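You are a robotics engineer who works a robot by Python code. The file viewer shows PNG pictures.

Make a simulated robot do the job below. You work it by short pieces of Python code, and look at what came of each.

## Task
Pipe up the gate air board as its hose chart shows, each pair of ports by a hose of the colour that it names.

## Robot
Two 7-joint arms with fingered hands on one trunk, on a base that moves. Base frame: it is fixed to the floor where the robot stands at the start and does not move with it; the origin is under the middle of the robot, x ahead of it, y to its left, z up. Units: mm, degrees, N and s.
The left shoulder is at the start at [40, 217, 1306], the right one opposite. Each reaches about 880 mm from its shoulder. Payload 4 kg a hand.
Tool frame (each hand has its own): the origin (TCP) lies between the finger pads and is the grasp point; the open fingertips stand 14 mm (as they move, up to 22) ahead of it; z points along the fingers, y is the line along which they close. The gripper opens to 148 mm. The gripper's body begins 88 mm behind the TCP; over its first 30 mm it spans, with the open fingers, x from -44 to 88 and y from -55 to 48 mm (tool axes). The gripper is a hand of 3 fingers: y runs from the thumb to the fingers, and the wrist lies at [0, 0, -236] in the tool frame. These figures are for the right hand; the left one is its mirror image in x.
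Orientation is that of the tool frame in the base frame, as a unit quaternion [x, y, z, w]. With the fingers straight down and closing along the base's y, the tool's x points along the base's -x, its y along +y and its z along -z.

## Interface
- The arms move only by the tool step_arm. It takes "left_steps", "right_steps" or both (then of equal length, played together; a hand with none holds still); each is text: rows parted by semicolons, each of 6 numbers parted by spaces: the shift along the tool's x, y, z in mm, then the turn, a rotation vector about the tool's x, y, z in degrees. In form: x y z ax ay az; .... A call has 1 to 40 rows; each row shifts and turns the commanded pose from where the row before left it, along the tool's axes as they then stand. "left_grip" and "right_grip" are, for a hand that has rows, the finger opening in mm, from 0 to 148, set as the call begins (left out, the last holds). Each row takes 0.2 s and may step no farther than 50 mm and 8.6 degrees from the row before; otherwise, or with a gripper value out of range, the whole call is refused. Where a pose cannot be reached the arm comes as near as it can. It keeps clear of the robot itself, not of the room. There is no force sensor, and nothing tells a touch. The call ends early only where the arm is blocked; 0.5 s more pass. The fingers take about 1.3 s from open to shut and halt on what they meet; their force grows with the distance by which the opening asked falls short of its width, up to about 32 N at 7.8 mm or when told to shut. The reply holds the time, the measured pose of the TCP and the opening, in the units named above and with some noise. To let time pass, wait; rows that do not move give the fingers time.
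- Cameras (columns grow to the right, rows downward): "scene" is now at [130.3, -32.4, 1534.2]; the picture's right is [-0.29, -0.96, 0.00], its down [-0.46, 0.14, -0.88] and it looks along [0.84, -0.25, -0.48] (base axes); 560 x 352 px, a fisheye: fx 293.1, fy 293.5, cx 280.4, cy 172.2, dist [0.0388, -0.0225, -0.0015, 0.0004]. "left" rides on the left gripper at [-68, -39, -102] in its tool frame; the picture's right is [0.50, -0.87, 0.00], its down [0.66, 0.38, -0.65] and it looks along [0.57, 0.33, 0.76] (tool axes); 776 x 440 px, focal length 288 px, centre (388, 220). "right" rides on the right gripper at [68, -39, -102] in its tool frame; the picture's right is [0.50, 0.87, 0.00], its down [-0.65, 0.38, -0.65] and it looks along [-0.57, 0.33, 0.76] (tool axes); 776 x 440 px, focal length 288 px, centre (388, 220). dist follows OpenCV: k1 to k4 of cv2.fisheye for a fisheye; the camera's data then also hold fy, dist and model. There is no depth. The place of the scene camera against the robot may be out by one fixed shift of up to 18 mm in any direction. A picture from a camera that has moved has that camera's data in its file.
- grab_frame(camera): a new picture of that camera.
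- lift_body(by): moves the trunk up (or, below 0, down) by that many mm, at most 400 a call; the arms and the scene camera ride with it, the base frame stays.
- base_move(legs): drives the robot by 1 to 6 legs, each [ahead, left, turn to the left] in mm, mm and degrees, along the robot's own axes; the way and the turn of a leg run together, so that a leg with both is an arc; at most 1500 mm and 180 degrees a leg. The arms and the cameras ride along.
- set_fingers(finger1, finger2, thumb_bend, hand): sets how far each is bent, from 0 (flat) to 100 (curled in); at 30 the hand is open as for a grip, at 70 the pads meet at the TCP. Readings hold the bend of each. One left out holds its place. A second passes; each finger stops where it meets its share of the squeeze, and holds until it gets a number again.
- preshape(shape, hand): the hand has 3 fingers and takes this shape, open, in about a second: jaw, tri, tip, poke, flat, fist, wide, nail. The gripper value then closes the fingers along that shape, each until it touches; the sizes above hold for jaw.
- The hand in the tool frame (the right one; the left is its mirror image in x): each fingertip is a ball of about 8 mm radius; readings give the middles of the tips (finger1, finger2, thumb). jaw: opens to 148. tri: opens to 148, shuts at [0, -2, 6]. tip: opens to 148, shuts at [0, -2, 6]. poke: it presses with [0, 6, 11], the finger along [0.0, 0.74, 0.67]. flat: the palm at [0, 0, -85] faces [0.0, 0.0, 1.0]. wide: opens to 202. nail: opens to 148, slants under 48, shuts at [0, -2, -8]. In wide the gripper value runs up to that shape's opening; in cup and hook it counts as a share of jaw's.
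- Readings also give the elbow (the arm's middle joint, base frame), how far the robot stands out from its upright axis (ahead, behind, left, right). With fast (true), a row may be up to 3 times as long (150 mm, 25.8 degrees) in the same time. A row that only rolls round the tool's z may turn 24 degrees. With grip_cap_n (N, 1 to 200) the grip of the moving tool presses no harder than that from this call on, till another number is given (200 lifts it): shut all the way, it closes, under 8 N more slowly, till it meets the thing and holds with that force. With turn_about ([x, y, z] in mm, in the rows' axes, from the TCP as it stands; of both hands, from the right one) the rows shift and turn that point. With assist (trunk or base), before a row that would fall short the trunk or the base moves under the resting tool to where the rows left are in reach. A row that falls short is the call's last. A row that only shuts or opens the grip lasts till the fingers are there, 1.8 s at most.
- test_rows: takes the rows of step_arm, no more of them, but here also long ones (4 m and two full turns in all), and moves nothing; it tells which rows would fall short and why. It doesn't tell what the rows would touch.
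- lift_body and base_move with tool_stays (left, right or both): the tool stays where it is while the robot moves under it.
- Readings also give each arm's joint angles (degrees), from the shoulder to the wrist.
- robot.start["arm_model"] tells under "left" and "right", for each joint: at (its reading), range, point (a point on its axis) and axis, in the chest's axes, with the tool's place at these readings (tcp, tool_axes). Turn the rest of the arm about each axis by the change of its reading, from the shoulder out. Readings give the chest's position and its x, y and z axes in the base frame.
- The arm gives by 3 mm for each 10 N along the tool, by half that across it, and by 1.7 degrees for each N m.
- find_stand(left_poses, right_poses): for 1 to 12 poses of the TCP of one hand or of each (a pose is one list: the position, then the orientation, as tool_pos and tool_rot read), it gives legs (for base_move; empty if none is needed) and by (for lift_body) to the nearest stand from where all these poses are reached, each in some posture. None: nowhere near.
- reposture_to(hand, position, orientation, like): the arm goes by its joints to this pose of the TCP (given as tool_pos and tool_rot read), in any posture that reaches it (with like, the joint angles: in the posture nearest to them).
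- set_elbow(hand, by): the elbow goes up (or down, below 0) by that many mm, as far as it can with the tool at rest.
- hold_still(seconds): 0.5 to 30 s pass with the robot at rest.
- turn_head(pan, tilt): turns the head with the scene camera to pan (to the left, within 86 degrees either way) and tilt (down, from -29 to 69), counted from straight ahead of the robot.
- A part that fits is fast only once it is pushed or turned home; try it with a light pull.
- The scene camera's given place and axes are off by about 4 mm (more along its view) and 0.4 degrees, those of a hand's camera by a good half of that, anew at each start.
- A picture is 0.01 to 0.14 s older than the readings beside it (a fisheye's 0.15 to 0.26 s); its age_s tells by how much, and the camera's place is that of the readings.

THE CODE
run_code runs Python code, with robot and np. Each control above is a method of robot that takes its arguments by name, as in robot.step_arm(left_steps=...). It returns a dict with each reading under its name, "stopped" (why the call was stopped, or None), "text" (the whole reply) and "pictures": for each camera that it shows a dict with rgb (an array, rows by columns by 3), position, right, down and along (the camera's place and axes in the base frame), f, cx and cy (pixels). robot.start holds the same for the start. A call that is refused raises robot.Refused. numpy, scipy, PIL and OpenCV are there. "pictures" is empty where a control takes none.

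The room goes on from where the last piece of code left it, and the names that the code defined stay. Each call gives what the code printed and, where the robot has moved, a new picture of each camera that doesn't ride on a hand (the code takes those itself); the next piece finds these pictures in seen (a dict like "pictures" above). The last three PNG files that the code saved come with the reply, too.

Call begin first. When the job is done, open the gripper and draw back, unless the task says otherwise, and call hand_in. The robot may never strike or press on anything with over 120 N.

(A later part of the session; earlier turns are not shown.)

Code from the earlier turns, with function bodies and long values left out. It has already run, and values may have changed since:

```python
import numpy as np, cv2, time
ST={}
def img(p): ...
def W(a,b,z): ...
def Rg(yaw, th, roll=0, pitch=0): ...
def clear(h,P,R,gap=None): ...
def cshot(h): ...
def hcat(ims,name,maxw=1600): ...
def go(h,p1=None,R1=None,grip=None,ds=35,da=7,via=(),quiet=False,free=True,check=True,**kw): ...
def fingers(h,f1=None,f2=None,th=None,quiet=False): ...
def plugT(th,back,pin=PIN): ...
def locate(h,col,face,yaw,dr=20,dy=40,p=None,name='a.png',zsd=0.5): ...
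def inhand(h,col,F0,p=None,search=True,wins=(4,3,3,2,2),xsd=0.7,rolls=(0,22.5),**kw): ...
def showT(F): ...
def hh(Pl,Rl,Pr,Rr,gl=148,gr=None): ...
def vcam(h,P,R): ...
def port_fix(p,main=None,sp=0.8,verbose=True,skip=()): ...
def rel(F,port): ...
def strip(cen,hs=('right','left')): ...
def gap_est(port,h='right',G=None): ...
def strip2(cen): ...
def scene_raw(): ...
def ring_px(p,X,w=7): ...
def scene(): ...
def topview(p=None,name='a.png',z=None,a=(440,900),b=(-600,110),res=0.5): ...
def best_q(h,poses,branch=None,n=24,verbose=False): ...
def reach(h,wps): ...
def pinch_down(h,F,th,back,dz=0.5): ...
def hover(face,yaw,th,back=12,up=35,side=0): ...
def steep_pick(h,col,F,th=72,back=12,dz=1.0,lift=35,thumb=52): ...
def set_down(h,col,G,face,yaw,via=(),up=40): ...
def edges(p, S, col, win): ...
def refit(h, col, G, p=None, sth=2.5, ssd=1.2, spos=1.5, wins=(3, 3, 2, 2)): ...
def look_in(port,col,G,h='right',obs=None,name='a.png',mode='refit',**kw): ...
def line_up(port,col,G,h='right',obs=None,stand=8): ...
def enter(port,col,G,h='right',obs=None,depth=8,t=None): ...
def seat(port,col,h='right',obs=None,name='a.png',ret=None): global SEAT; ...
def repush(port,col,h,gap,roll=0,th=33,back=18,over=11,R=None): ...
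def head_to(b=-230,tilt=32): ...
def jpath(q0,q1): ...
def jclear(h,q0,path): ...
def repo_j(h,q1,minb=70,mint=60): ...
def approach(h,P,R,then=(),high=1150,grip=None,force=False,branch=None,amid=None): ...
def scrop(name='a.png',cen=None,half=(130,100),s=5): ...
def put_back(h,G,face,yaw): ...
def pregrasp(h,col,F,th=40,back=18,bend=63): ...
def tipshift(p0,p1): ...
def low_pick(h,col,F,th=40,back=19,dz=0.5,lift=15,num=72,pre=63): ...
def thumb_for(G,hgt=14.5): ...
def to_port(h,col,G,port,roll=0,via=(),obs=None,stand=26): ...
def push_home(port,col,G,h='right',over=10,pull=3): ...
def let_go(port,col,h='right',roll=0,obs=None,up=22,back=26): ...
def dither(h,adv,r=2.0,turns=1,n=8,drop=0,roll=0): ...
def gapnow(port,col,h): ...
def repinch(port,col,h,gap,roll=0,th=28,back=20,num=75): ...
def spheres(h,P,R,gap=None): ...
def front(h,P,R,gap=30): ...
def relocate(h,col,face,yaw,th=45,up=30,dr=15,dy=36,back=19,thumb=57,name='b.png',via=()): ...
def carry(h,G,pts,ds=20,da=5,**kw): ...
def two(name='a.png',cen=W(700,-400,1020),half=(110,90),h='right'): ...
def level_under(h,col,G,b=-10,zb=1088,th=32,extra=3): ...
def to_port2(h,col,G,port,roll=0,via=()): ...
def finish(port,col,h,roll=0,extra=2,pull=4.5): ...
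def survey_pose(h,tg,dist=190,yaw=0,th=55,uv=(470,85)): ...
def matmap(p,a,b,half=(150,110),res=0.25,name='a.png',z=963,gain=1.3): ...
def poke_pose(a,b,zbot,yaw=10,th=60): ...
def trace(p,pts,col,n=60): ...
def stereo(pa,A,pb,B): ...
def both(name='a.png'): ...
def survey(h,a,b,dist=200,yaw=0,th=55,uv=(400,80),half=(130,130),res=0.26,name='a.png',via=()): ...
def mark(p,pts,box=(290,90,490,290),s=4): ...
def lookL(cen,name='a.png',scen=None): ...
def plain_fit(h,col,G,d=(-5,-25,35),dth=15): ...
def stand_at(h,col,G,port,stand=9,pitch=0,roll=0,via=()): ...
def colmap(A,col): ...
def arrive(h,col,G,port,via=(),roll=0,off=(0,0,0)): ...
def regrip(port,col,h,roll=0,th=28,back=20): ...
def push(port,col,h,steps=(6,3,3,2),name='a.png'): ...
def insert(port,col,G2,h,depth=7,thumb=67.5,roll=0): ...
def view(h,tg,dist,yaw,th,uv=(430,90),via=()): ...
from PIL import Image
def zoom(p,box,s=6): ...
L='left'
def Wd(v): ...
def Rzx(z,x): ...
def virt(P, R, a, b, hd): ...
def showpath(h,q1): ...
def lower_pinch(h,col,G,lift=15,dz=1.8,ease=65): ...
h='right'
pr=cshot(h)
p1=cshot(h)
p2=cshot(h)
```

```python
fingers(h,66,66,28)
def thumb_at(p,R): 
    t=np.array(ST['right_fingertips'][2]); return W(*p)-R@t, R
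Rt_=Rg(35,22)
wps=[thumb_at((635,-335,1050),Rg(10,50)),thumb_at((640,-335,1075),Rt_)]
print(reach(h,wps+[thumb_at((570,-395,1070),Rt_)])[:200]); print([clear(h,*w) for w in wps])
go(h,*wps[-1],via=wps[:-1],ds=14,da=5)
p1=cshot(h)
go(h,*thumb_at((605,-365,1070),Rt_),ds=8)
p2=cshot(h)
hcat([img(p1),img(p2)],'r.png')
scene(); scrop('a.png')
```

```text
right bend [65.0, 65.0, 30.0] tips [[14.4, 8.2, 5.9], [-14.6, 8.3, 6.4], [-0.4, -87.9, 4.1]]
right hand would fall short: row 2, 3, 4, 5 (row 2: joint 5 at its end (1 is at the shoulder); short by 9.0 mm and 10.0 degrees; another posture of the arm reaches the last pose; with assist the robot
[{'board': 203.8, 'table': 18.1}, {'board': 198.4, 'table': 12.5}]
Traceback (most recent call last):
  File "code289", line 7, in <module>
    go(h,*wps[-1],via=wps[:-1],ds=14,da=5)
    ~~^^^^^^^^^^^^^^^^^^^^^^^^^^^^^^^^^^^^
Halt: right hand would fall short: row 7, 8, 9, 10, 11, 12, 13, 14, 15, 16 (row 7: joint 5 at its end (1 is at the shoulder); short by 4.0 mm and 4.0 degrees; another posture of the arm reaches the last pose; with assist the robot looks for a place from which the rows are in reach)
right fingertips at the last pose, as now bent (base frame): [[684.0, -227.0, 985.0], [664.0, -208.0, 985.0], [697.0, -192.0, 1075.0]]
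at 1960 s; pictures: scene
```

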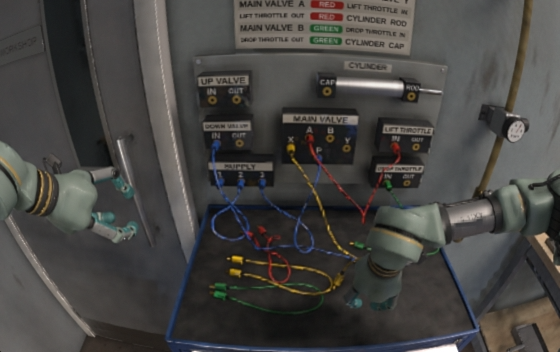

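```python
for yw in (55,65,75):
    Rt_=Rg(yw,25)
    wps=[thumb_at((635,-335,1040),Rg(35,75)),thumb_at((635,-335,1055),Rg(yw+5,55)),thumb_at((640,-335,1080),Rt_)]
    print(yw,reach(h,wps+[thumb_at((590,-410,1080),Rt_)])[:140]); print([clear(h,*w) for w in wps])
```

```text
55 every row is in reach
right fingertips at the last pose, as now bent (base frame): [[662.0, -317.0, 992.0], [637.0, -307.0, 992.0], [664.0, 
[{'board': 204.4, 'table': 44.7}, {'board': 182.2, 'table': 29.7}, {'board': 198.7, 'table': 20.2}]
65 every row is in reach
right fingertips at the last pose, as now bent (base frame): [[670.0, -317.0, 992.0], [642.0, -311.0, 992.0], [664.0, 
[{'board': 204.4, 'table': 44.7}, {'board': 160.6, 'table': 29.7}, {'board': 174.2, 'table': 20.2}]
75 every row is in reach
right fingertips at the last pose, as now bent (base frame): [[676.0, -316.0, 992.0], [649.0, -314.0, 992.0], [664.0, 
[{'board': 204.4, 'table': 44.7}, {'board': 140.1, 'table': 29.7}, {'board': 150.0, 'table': 20.2}]
at 1960 s; pictures: scene
```

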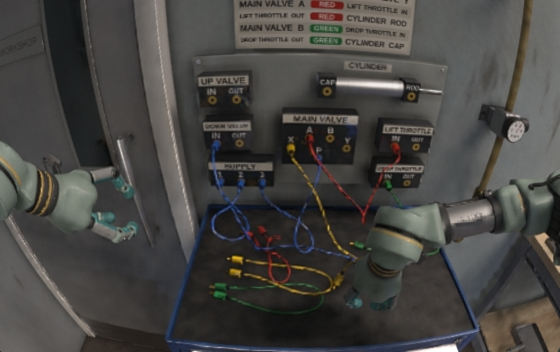

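```python
Rt_=Rg(55,25)
wps=[thumb_at((635,-335,1040),Rg(35,75)),thumb_at((635,-335,1055),Rg(60,55)),thumb_at((640,-335,1080),Rt_)]
go(h,*wps[-1],via=wps[:-1],ds=14,da=5)
p1=cshot(h)
go(h,*thumb_at((605,-375,1080),Rt_),ds=8)
p2=cshot(h)
hcat([img(p1),img(p2)],'r.png')
scene(); scrop('a.png')
```

```text
right at [ 614.6 -370.4 1001.9] err [-2.3 -1.7 -0.2] [-0.3  0.2  0. ] q [ 57.  66. -84. 107. -55.  14. -67.] elb [ 283. -700. 1205.]
right at [ 581.1 -409.1 1002.5] err [-0.8 -0.4  0.4] [ 0.2  0.1 -0.2] q [ 42.  72. -70. 108. -46.  19. -83.] elb [ 235. -716. 1213.]
at 1969 s; pictures: scene, r.png, a.png
```

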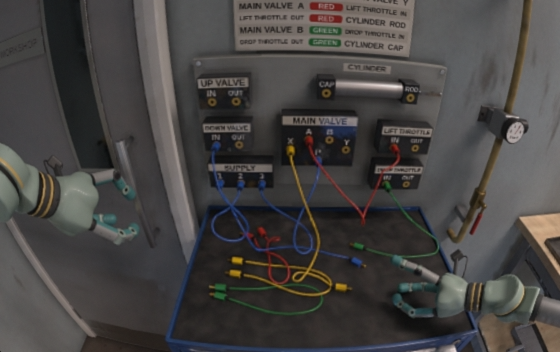

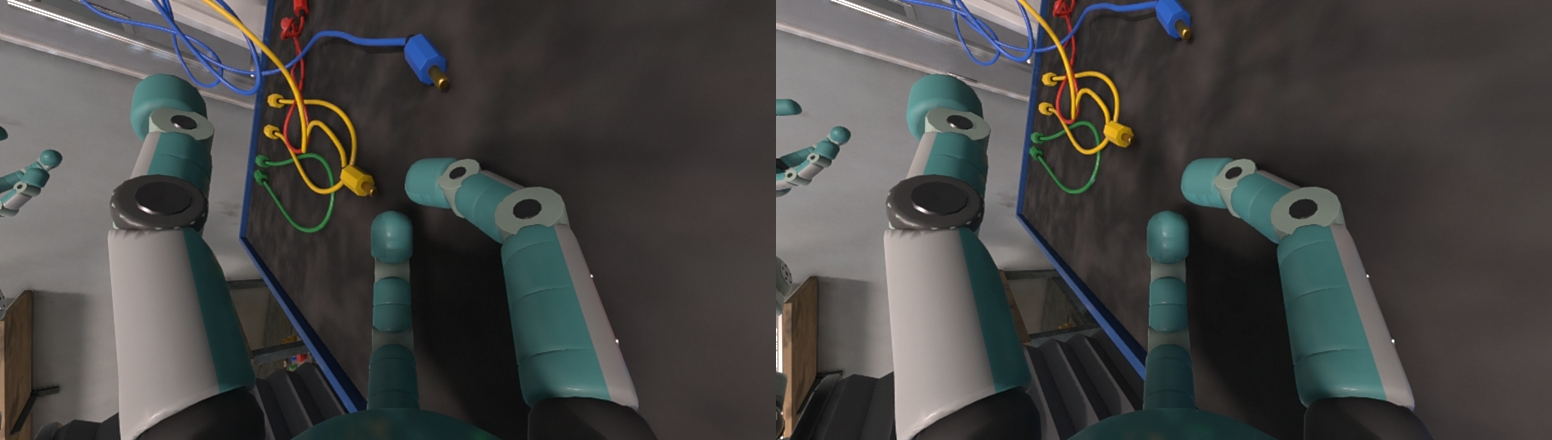

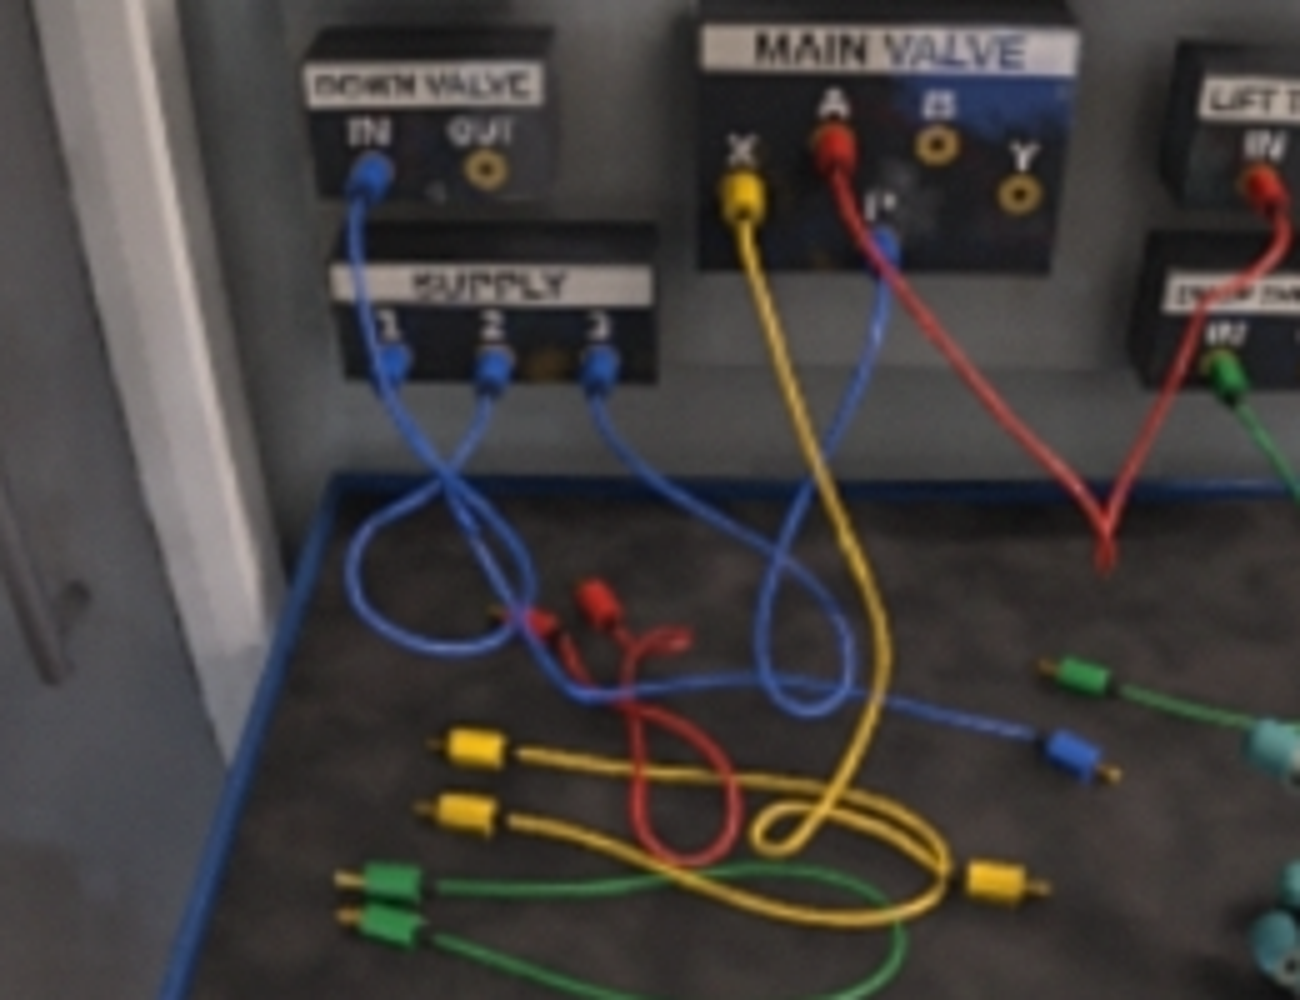

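```python
fingers(h,58,58,57,quiet=True)
go(h,W(560,-520,1180),Rg(60,45),ds=30)
go(L,W(550,-230,1075),Rg(-50,55),via=[(W(540,-60,1180),Rg(-35,50))],ds=30)
pl=cshot(L)
img(pl).resize((1552,880),Image.BICUBIC).save('l.png')
F=locate(L,'yellow',W(625,-295,968),-90,dr=25,dy=40,p=pl,name='a.png')
```

```text
right at [ 559.6 -521.1 1180.5] err [-0.4 -1.1  0.5] [-0.   0.  -0.4] q [ 78.  83. -68. 105. -81.  76. -64.] elb [ 205. -739. 1302.]
left at [ 551.3 -230.3 1074.8] err [ 1.3 -0.3 -0.2] [-0.1  0.2  0.1] q [ 105.   16. -115.  122.   70.  -56.  -92.] elb [ 480.  128. 1384.]
score 1.37 face [ 619.6 -291.6  967.9] yaw -102.3 pitch -0.4 n 63 22 med 0.22 inl 0.62 sd [0.1 0.2 0.2 1.8 0.5 0.3]
at 1976 s; pictures: scene, l.png, a.png
```

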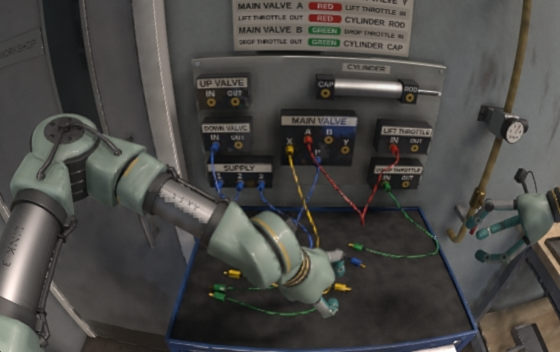

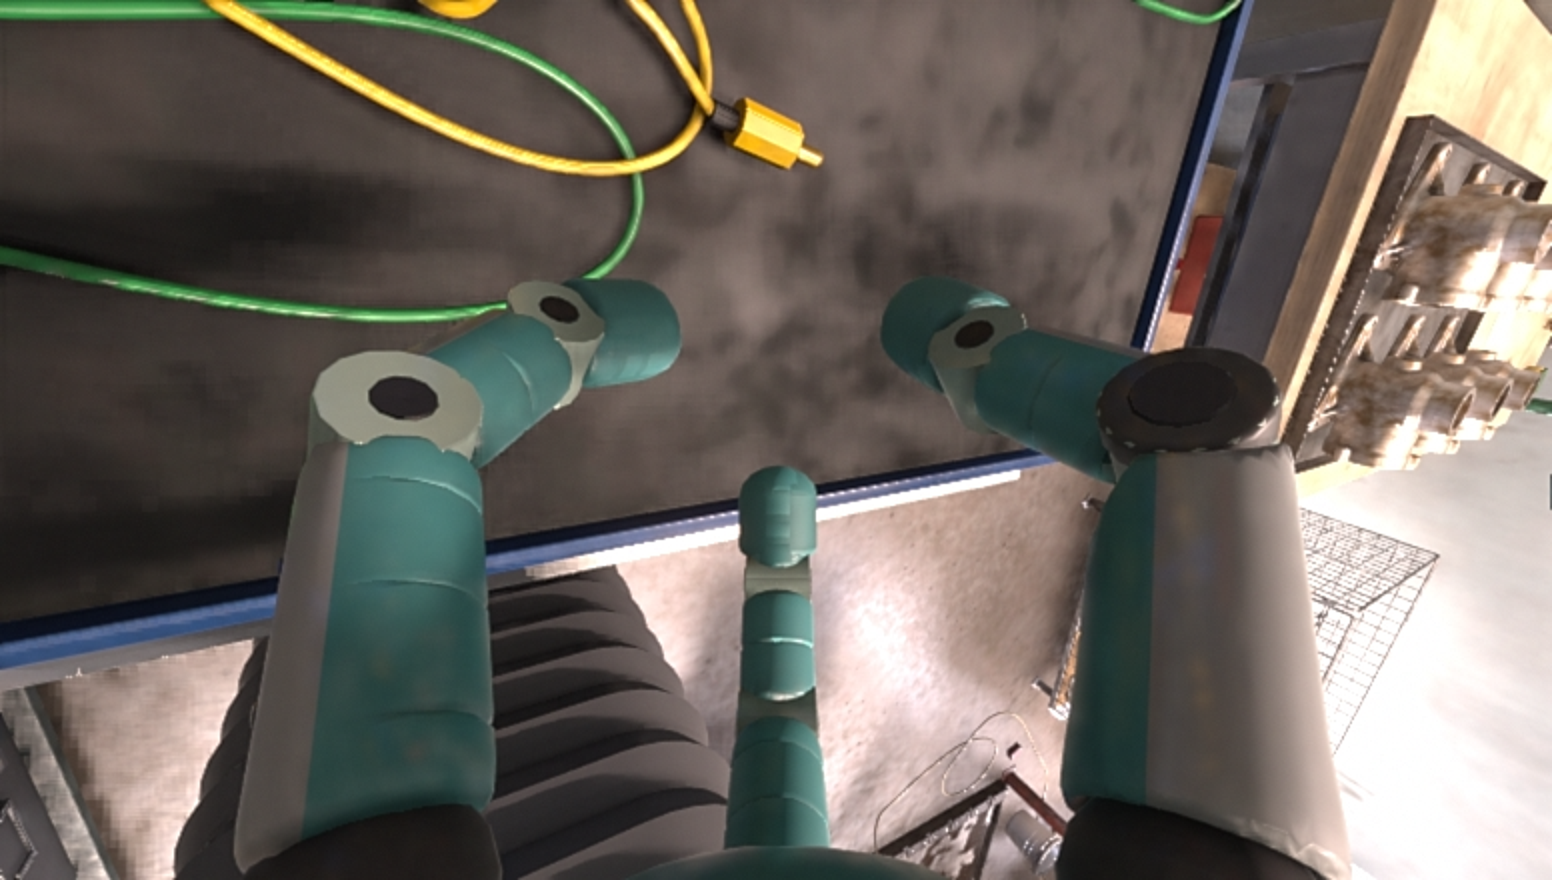

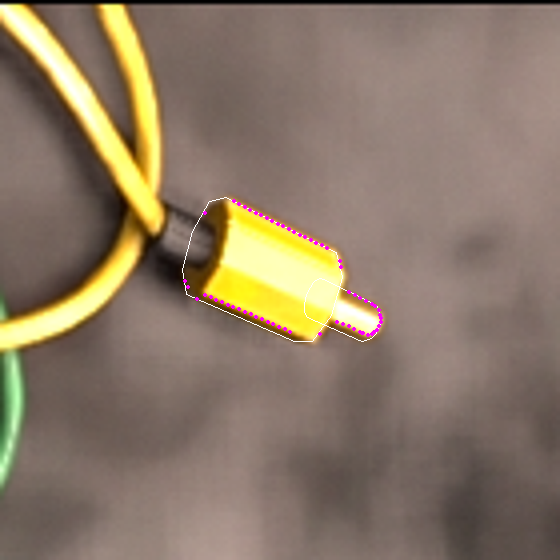

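```python
F=relocate(L,'yellow',F['P'],F['yaw'],th=60,up=35,back=13,name='a.png',via=[(W(550,-280,1030),Rg(-88,62))])
G=steep_pick(L,'yellow',F,th=62,back=13,dz=1.0,lift=12)
print(ST['left_fingertips'])
set_down(L,'yellow',G,W(592,-325,968),-110,up=12)
F=relocate(L,'yellow',W(592,-325,968),-112,name='c.png')
```

```text
left at [ 614.3 -284.1 1014.3] err [ 1.3 -0.1  0.4] [-0.  -0.  -0.1] q [ 106.   -5. -140.   73.  -22.   41.  -87.] elb [ 483.    7. 1384.]
score 1.22 face [ 619.7 -290.8  968. ] yaw -101.9 pitch -0.1 n 57 25 med 0.11 inl 0.86 sd [0.1 0.1 0.2 1.9 0.5 0.3]
left at [ 620.  -285.8  980.2] err [-0.8 -0.6  0.5] [-0.   0.   0.1] q [ 100.   -5. -136.   68.  -35.   42.  -80.] elb [ 494.    5. 1346.]
left bend [70.0, 64.0, 52.0] tips [[-9.5, 0.8, 4.9], [18.1, 7.3, 8.2], [0.0, -40.6, 5.4]]
   in tool: face [ 3.2 -4.  15.6] tip [  3.5 -16.6  21.6] theta 64.3 side 1.3 pinch [-11.9   0.3   3.4] n 69 40 med 0.16 sd [0.2 0.1 0.4 2.1 0.5 0.5]
[[-10.1, 3.7, 7.0], [16.9, 6.7, 7.8], [0.0, -40.6, 5.4]]
left at [ 598.9 -315.9  994.2] err [0.5 0.3 0.4] [0.2 0.1 0.3] q [  99.   -7. -128.   66.  -50.   51.  -76.] elb [ 491.  -12. 1343.]
   in tool: face [ 2.9 -4.1 15.1] tip [  3.5 -16.4  21.7] theta 61.8 side 2.5 pinch [-11.8  -0.6   2.5] n 74 41 med 0.14 sd [0.2 0.1 0.3 1.8 0.2 0.6]
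left at [ 590.  -307.4 1010.8] err [-0.2  0.6  0.4] [-0.1 -0.1 -0.1] q [  89.    5. -115.   68.  -46.   54.  -94.] elb [ 498.   61. 1289.]
no fit 0.14234118386849406 [ 583.5 -321.6  968. ] -106.0
Traceback (most recent call last):
  File "code293", line 5, in <module>
    F=relocate(L,'yellow',W(592,-325,968),-112,name='c.png')
  File "code121", line 5, in relocate
    F=locate(h,col,face,yaw,dr=dr,dy=dy,name=None)
Halt: no fit
at 1996 s; pictures: scene, a.png, b.png, nofit.png
```

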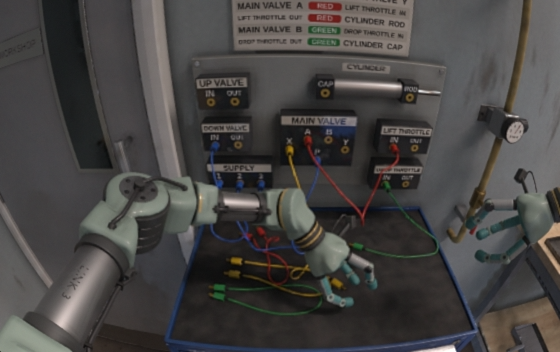

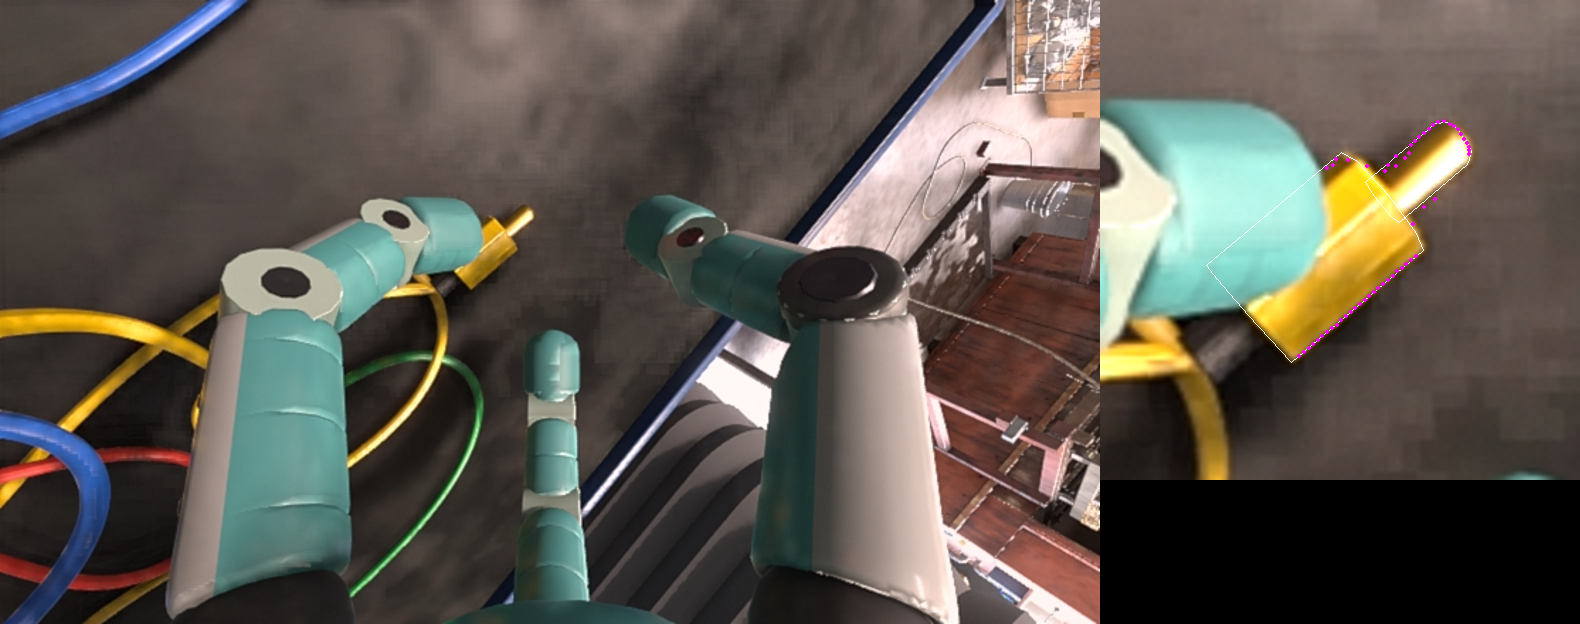

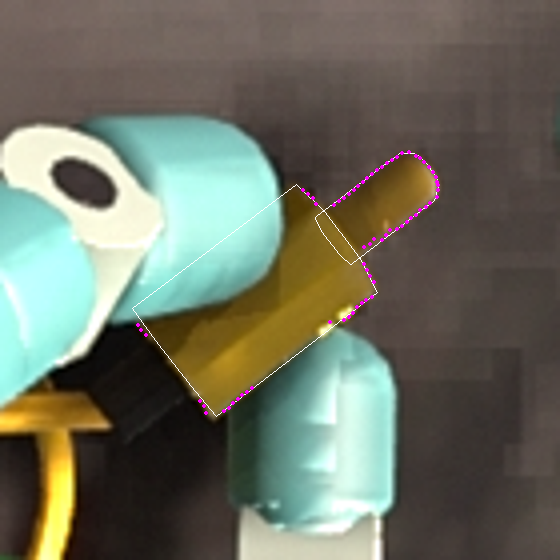

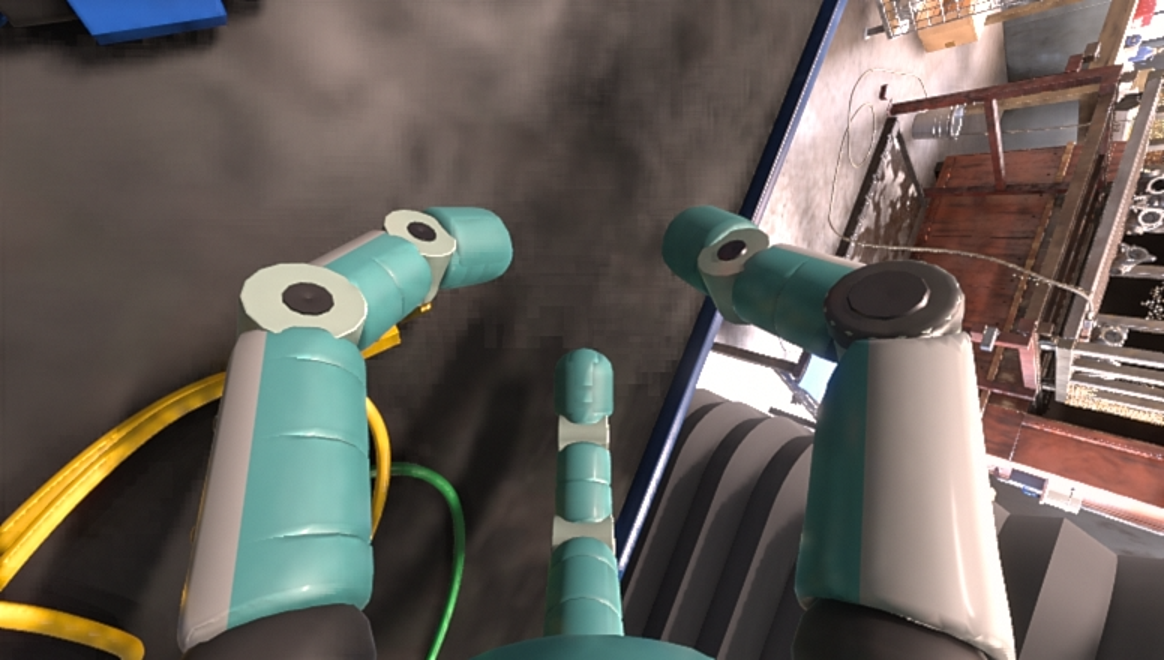

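```python
P_,R_=hover(W(603,-290,968),-115,45,19,38,side=-14)
go(L,P_,R_,ds=15)
pl=cshot(L); img(pl).resize((1552,880),Image.BICUBIC).save('l.png')
F=locate(L,'yellow',W(603,-290,968),-118,dr=25,dy=40,p=pl,name='a.png')
```

```text
left at [ 596.2 -270.2 1018.8] err [-0.5  0.2  0.4] [0.2 0.1 0.1] q [  90.    8. -114.   68.  -47.   60. -101.] elb [ 497.   78. 1293.]
score 0.44 face [ 628.9 -287.1  968. ] yaw -152.7 pitch -0.0 n 12 3 med 0.21 inl 0.92 sd [0.2 0.2 0.2 2.  0.5 0.8]
at 1998 s; pictures: scene, l.png, a.png
```

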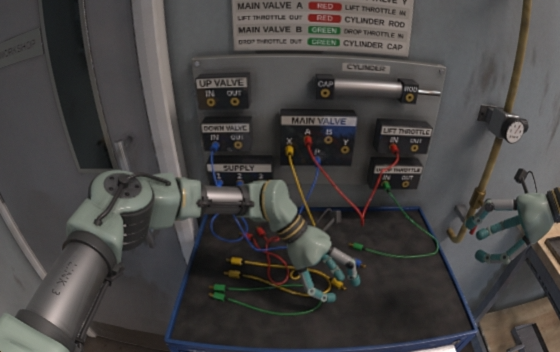

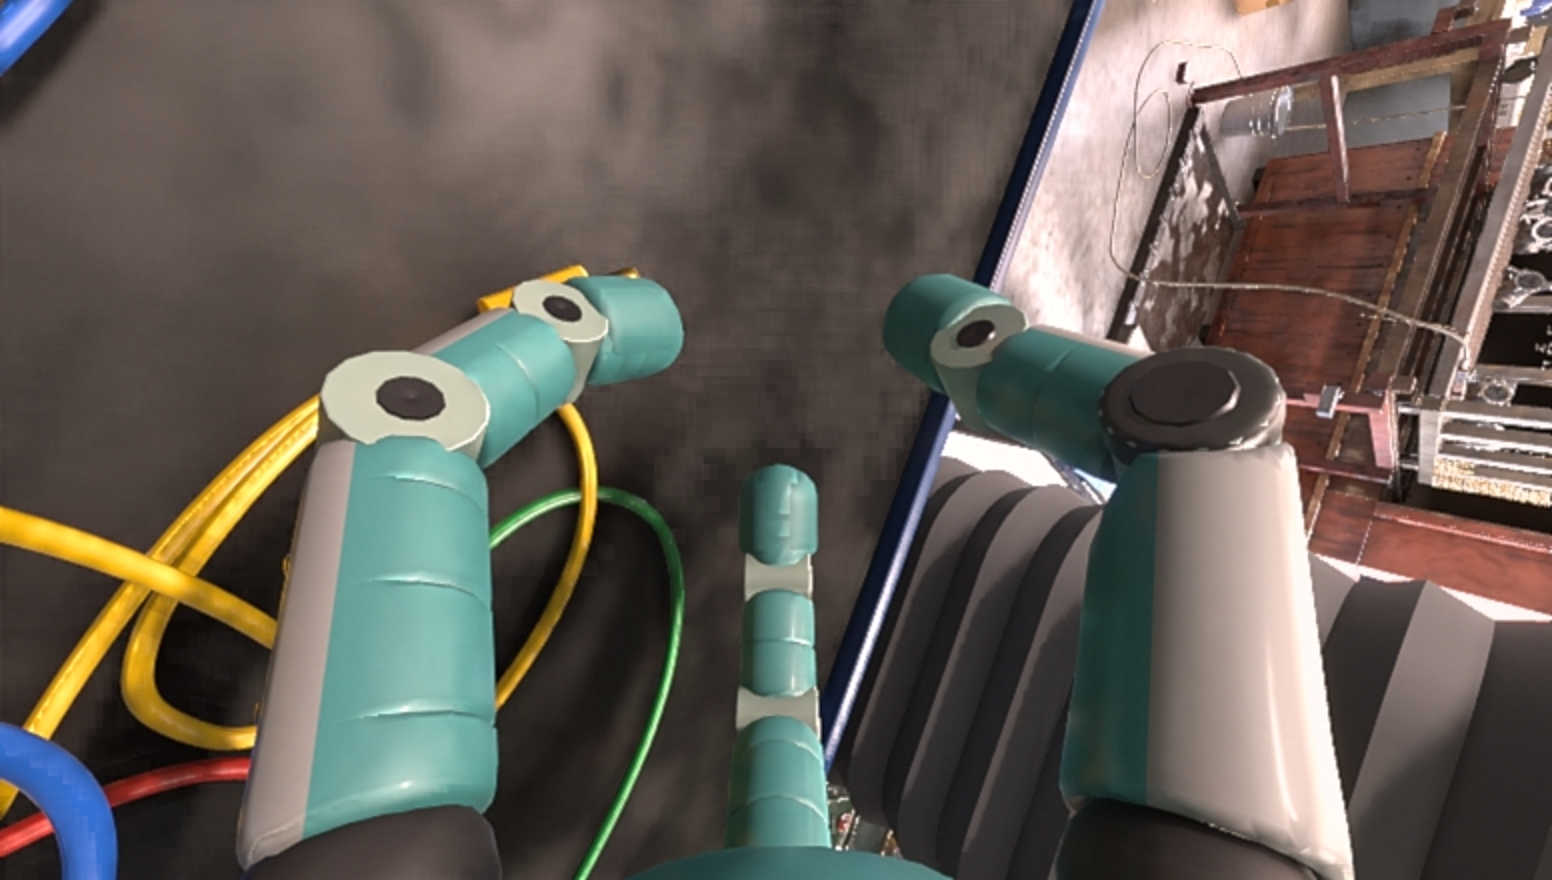

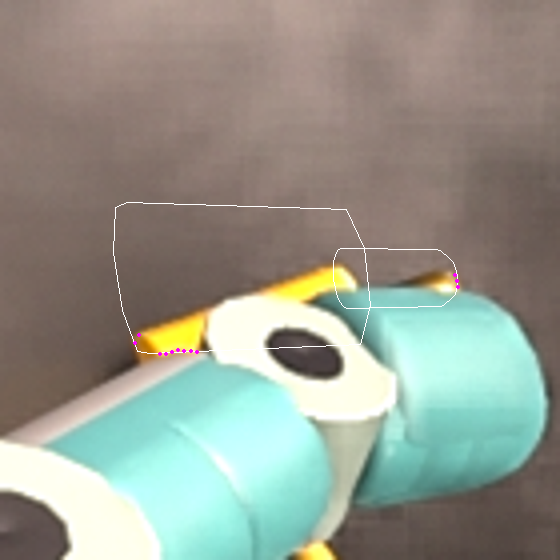

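```python
P_,R_=hover(W(616,-292,968),-128,66,13,40,side=-8)
print(reach(L,[(P_,R_)])[:100], clear(L,P_,R_))
go(L,P_,R_,ds=15,da=5)
pl=cshot(L); img(pl).resize((1164,660),Image.BICUBIC).save('l.png')
F=locate(L,'yellow',W(616,-292,968),-130,dr=20,dy=40,p=pl,name='a.png')
```

```text
every row is in reach
left fingertips at the last pose, as now bent (base frame): [[690.0, -147.0, 1 {'board': 116.7, 'table': 37.4}
left at [ 613.4 -282.9 1018.6] err [0.6 0.3 0.4] [ 0.  -0.1 -0.3] q [  97.   -7. -124.   55.  -57.   73. -106.] elb [ 490.  -11. 1337.]
score 0.85 face [ 622.8 -280.4  968. ] yaw -110.3 pitch 0.0 n 27 23 med 0.56 inl 0.44 sd [0.1 0.1 0.2 1.9 0.5 0.5]
at 2000 s; pictures: scene, l.png, a.png
```

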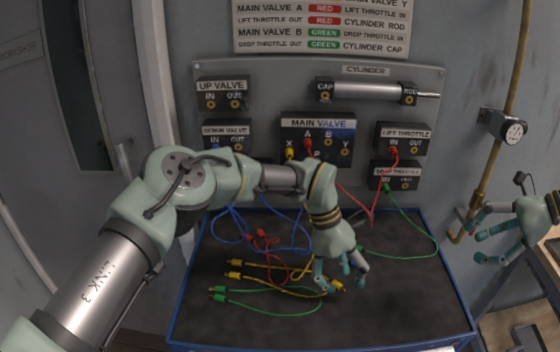

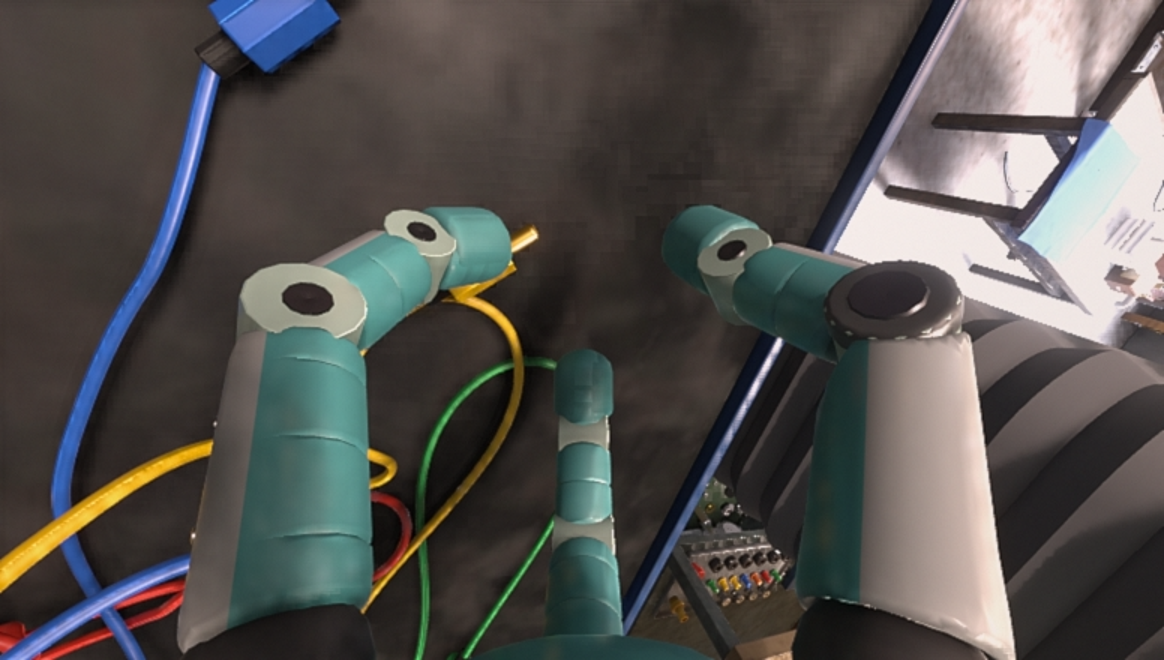

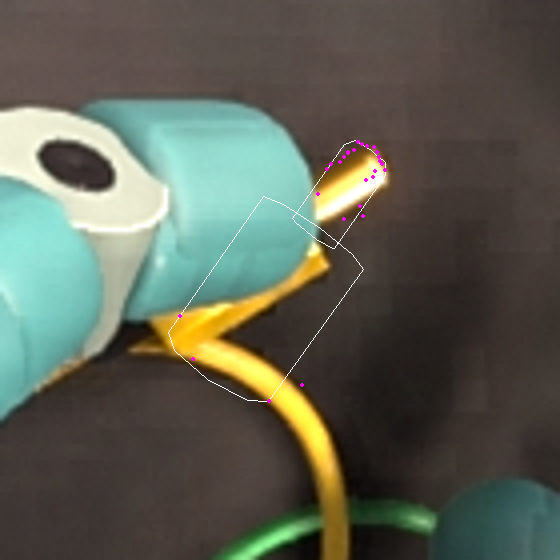

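```python
P_,R_=hover(W(625,-279,968),-128,64,13,30,side=0)
go(L,P_,R_,ds=15,da=5)
pl=cshot(L); img(pl).resize((1164,660),Image.BICUBIC).save('l.png')
F=locate(L,'yellow',W(625,-279,968),-135,dr=10,dy=20,p=pl,name='a.png')
```

```text
left at [ 628.7 -275.2 1007. ] err [ 0.4 -0.3 -1.4] [-0.  -0.1 -0.3] q [  93.   -7. -124.   48.  -57.   77. -113.] elb [ 489.  -15. 1315.]
score 1.24 face [ 625.7 -282.3  968.1] yaw -135.1 pitch -0.2 n 57 20 med 0.17 inl 0.89 sd [0.1 0.1 0.2 1.9 0.5 0.4]
at 2001 s; pictures: scene, l.png, a.png
```

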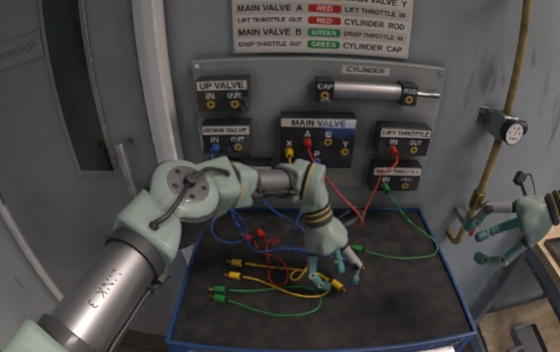

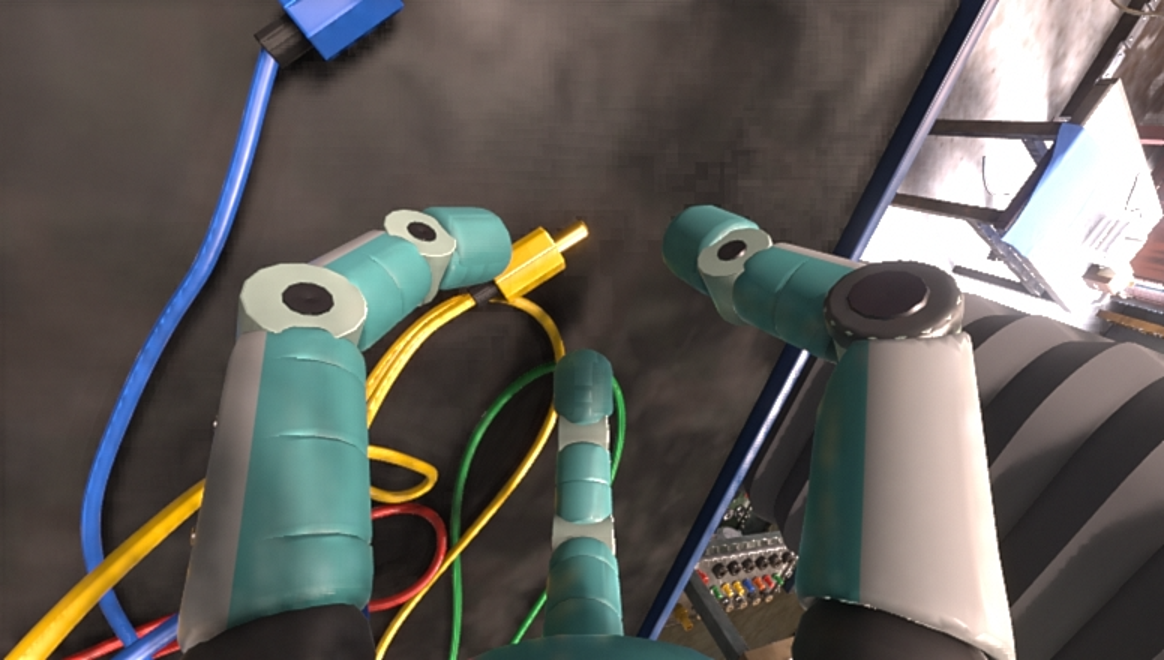

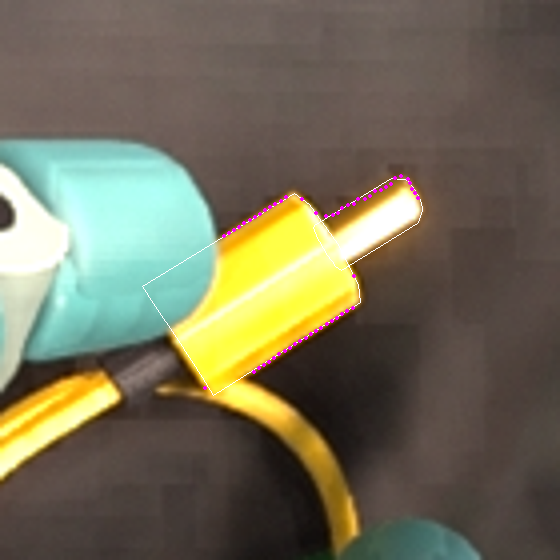

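```python
G=steep_pick(L,'yellow',F,th=64,back=10,dz=1.3,lift=12)
print(ST['left_fingertips'])
set_down(L,'yellow',G,W(636,-312,968),-85,up=12)
P_,R_=hover(W(636,-312,968),-90,45,19,30,side=0)
go(L,P_,R_,ds=15,da=5)
pl=cshot(L); img(pl).resize((1164,660),Image.BICUBIC).save('l.png')
F=locate(L,'yellow',W(636,-312,968),-95,dr=20,dy=40,p=pl,name='a.png')
```

```text
left at [ 628.2 -281.8  980.5] err [ 0.9 -1.2  0.8] [-0.   0.   0.3] q [  87.  -12. -121.   35.  -64.   87. -126.] elb [ 484.  -48. 1275.]
left bend [65.0, 68.0, 52.0] tips [[-13.7, 5.2, 7.9], [11.3, 2.5, 6.6], [0.1, -40.6, 6.4]]
   in tool: face [-2.7 -2.5 13. ] tip [ -4.  -15.2  18.8] theta 65.2 side -5.2 pinch [-8.3 -0.2  2.8] n 45 24 med 0.10 sd [0.2 0.1 0.4 3.8 0.8 0.3]
[[-15.8, 4.7, 7.6], [12.1, 2.8, 6.4], [0.1, -40.6, 6.4]]
left at [ 634.1 -303.4  993.6] err [0.9 0.9 1.4] [ 0.  -0.  -0.1] q [  97.   -4. -125.   69.  -65.   45.  -48.] elb [ 493.    5. 1338.]
   in tool: face [-2.8 -2.3 12.7] tip [ -4.1 -15.   18.5] theta 65.6 side -5.4 pinch [-8.  -0.1  2.7] n 75 46 med 0.17 sd [0.2 0.1 0.4 2.5 0.9 0.5]
left at [ 635.9 -296.4 1010.3] err [-0.1  0.5 -0.1] [-0.1 -0.4  0.2] q [  87.   10. -111.   76.  -61.   35.  -59.] elb [ 495.   96. 1283.]
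score 1.44 face [ 628.5 -305.9  967.9] yaw -112.5 pitch -0.5 n 60 26 med 0.09 inl 0.85 sd [0.1 0.1 0.2 1.9 0.4 0.3]
at 2017 s; pictures: scene, b.png, l.png, a.png
```

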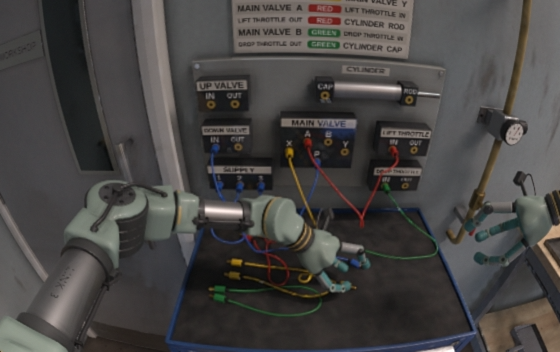

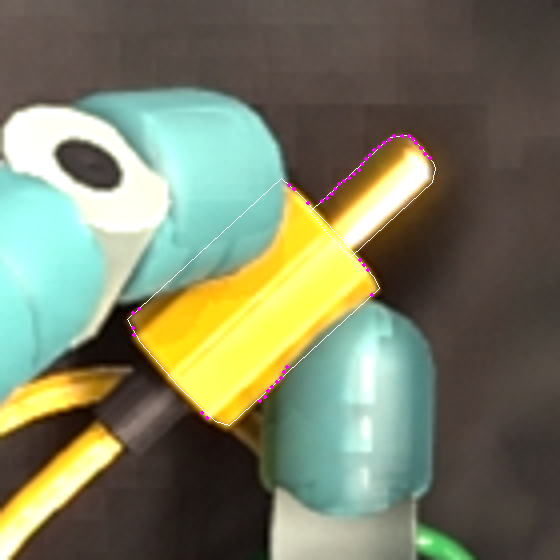

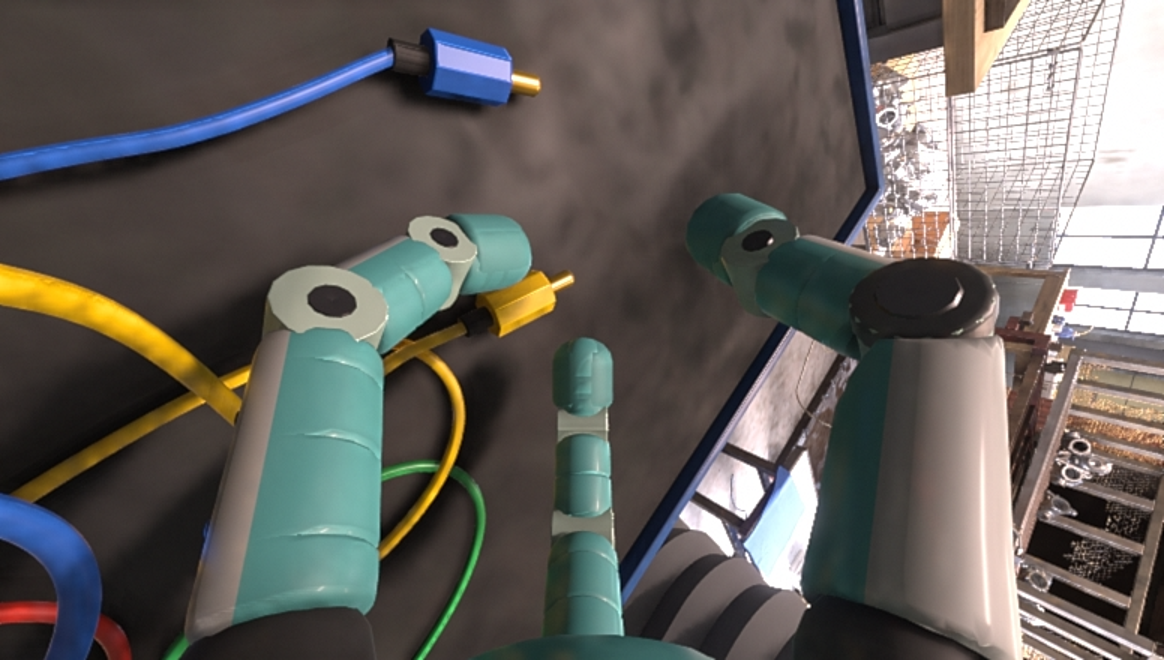

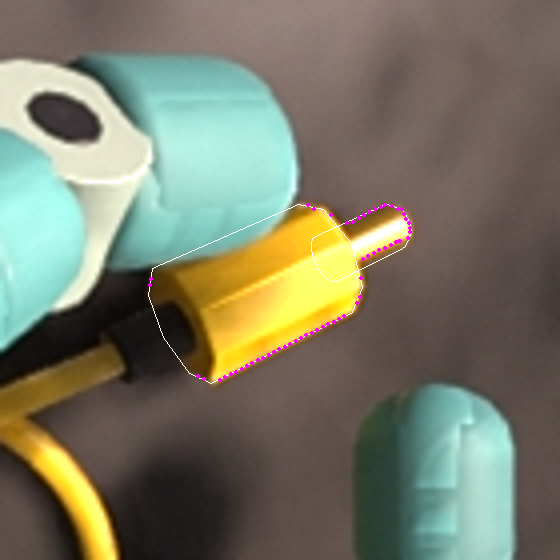

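```python
print(clear(L,*hover(F['P'],F['yaw'],37,19,0)))
F=relocate(L,'yellow',F['P'],F['yaw'],name='a.png',up=25)
G=low_pick(L,'yellow',F,th=37,dz=0.9,pre=63)
print(ST['left_fingertips'], ST['left_joint angles'])
```

```text
{'board': 81.5, 'table': -1.9}
left at [ 626.6 -289.3 1005.8] err [-0.3 -0.3  0.4] [ 0.1 -0.3 -0. ] q [  82.    4. -105.   55.  -59.   68. -101.] elb [ 493.   56. 1256.]
score 1.24 face [ 627.1 -305.9  968. ] yaw -112.5 pitch -0.3 n 55 21 med 0.09 inl 0.98 sd [0.1 0.1 0.2 1.9 0.4 0.3]
score 1.30 face [ 626.9 -305.   968. ] yaw -113.1 pitch -0.2 n 68 27 med 0.24 inl 0.82 sd [0.2 0.2 0.3 1.6 0.4 0.3]
left at [ 635.5 -291.2  981.1] err [ 0.  -1.5 -0.3] [-0.3 -0.2  0. ] q [  75.    1. -100.   41.  -56.   77. -117.] elb [ 485.   34. 1214.]
left bend [66.0, 67.0, 56.0] tips [[-14.1, 2.2, 8.1], [13.1, 2.6, 7.2], [-0.9, -34.5, 5.7]]
   in tool: face [ 0.1 -5.9 24.4] tip [  0.6 -15.3  34.8] theta 42.2 side 2.1 pinch [-18.   -0.6   5.1] n 69 28 med 0.28 sd [0.4 0.3 0.4 3.7 0.3 0.6]
[[-14.1, 2.2, 8.1], [13.1, 2.6, 7.2], [-0.6, -22.8, 6.3]] [76.7, 2.3, -100.2, 43.2, -56.3, 76.3, -114.8]
at 2027 s; pictures: scene, a.png, b.png
```

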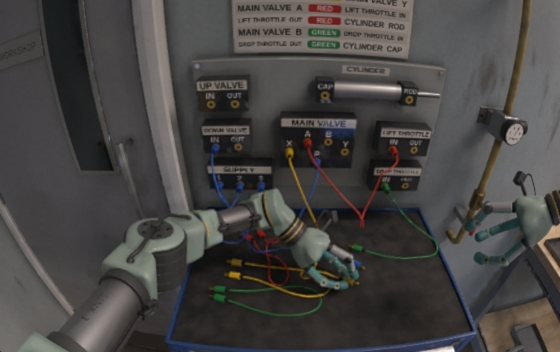

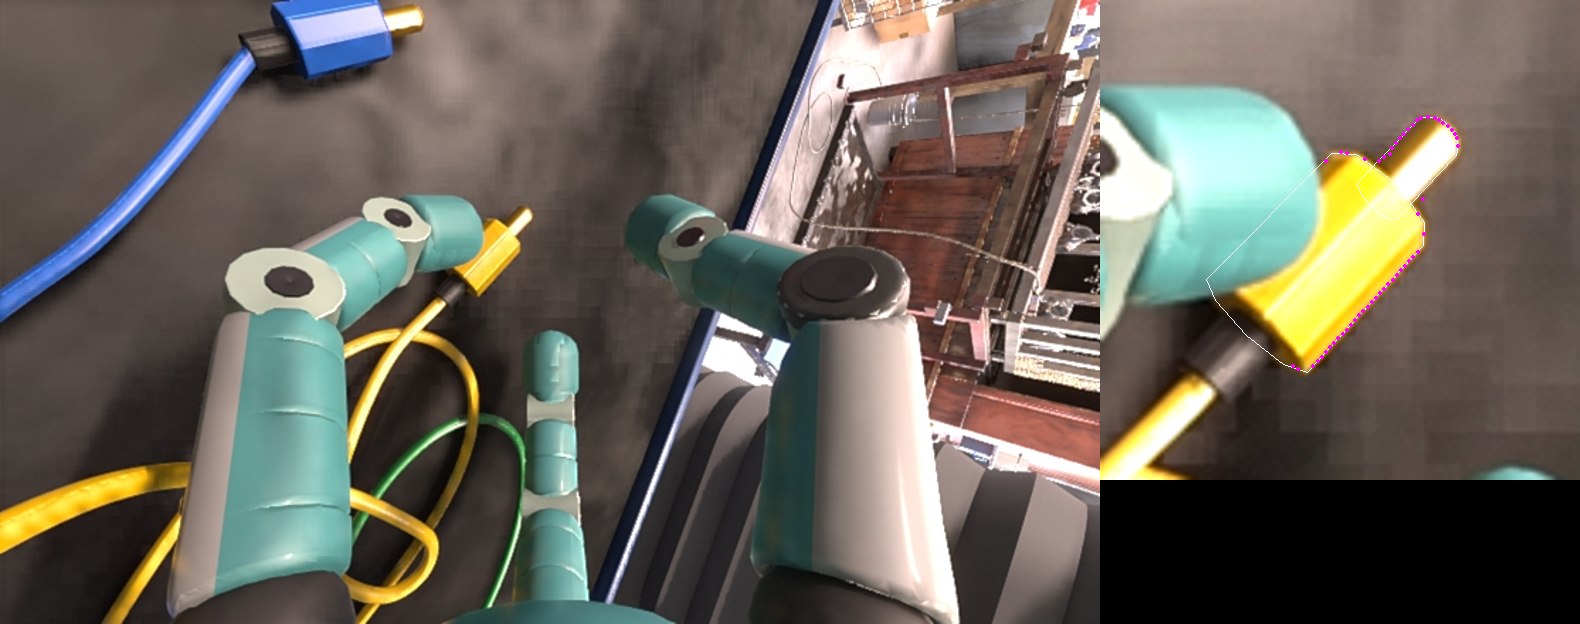

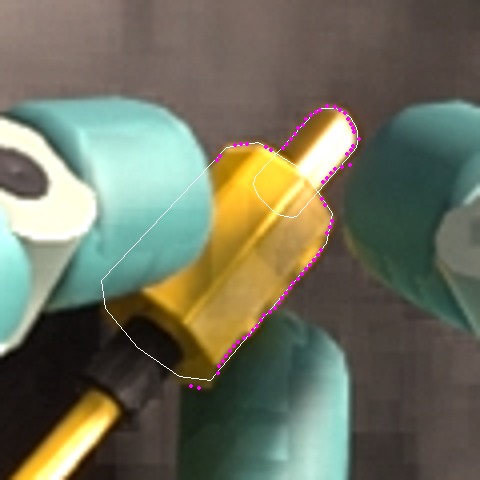

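```python
G=lower_pinch(L,'yellow',G,dz=2.0)
```

```text
left at [ 634.7 -290.1  981.5] err [-0.8 -0.4  0.3] [-0.1 -0.1 -0. ] q [  75.    1. -100.   41.  -56.   77. -117.] elb [ 485.   37. 1211.]
left bend [65.0, 65.0, 56.0] tips [[-14.4, 8.7, 5.4], [15.2, 7.2, 5.9], [-0.2, -33.5, 6.0]]
left at [ 636.2 -288.5  979.9] err [0.9 1.3 0.7] [-0.1 -0.1  0.1] q [  75.    1. -100.   40.  -56.   77. -117.] elb [ 484.   31. 1211.]
left bend [66.0, 66.0, 56.0] tips [[-13.0, 3.3, 7.8], [13.5, 4.1, 7.8], [-0.2, -33.5, 6.0]]
   in tool: face [ 1.1 -2.2 22.7] tip [  2.3 -10.7  33.8] theta 37.6 side 5.2 pinch [-15.7  -2.2   3.9] n 69 24 med 0.11 sd [0.3 0.2 0.3 2.4 0.3 0.4]
[[-13.2, 3.6, 7.3], [13.5, 4.1, 7.8], [0.1, -23.6, 6.4]]
at 2036 s; pictures: scene, b.png
```

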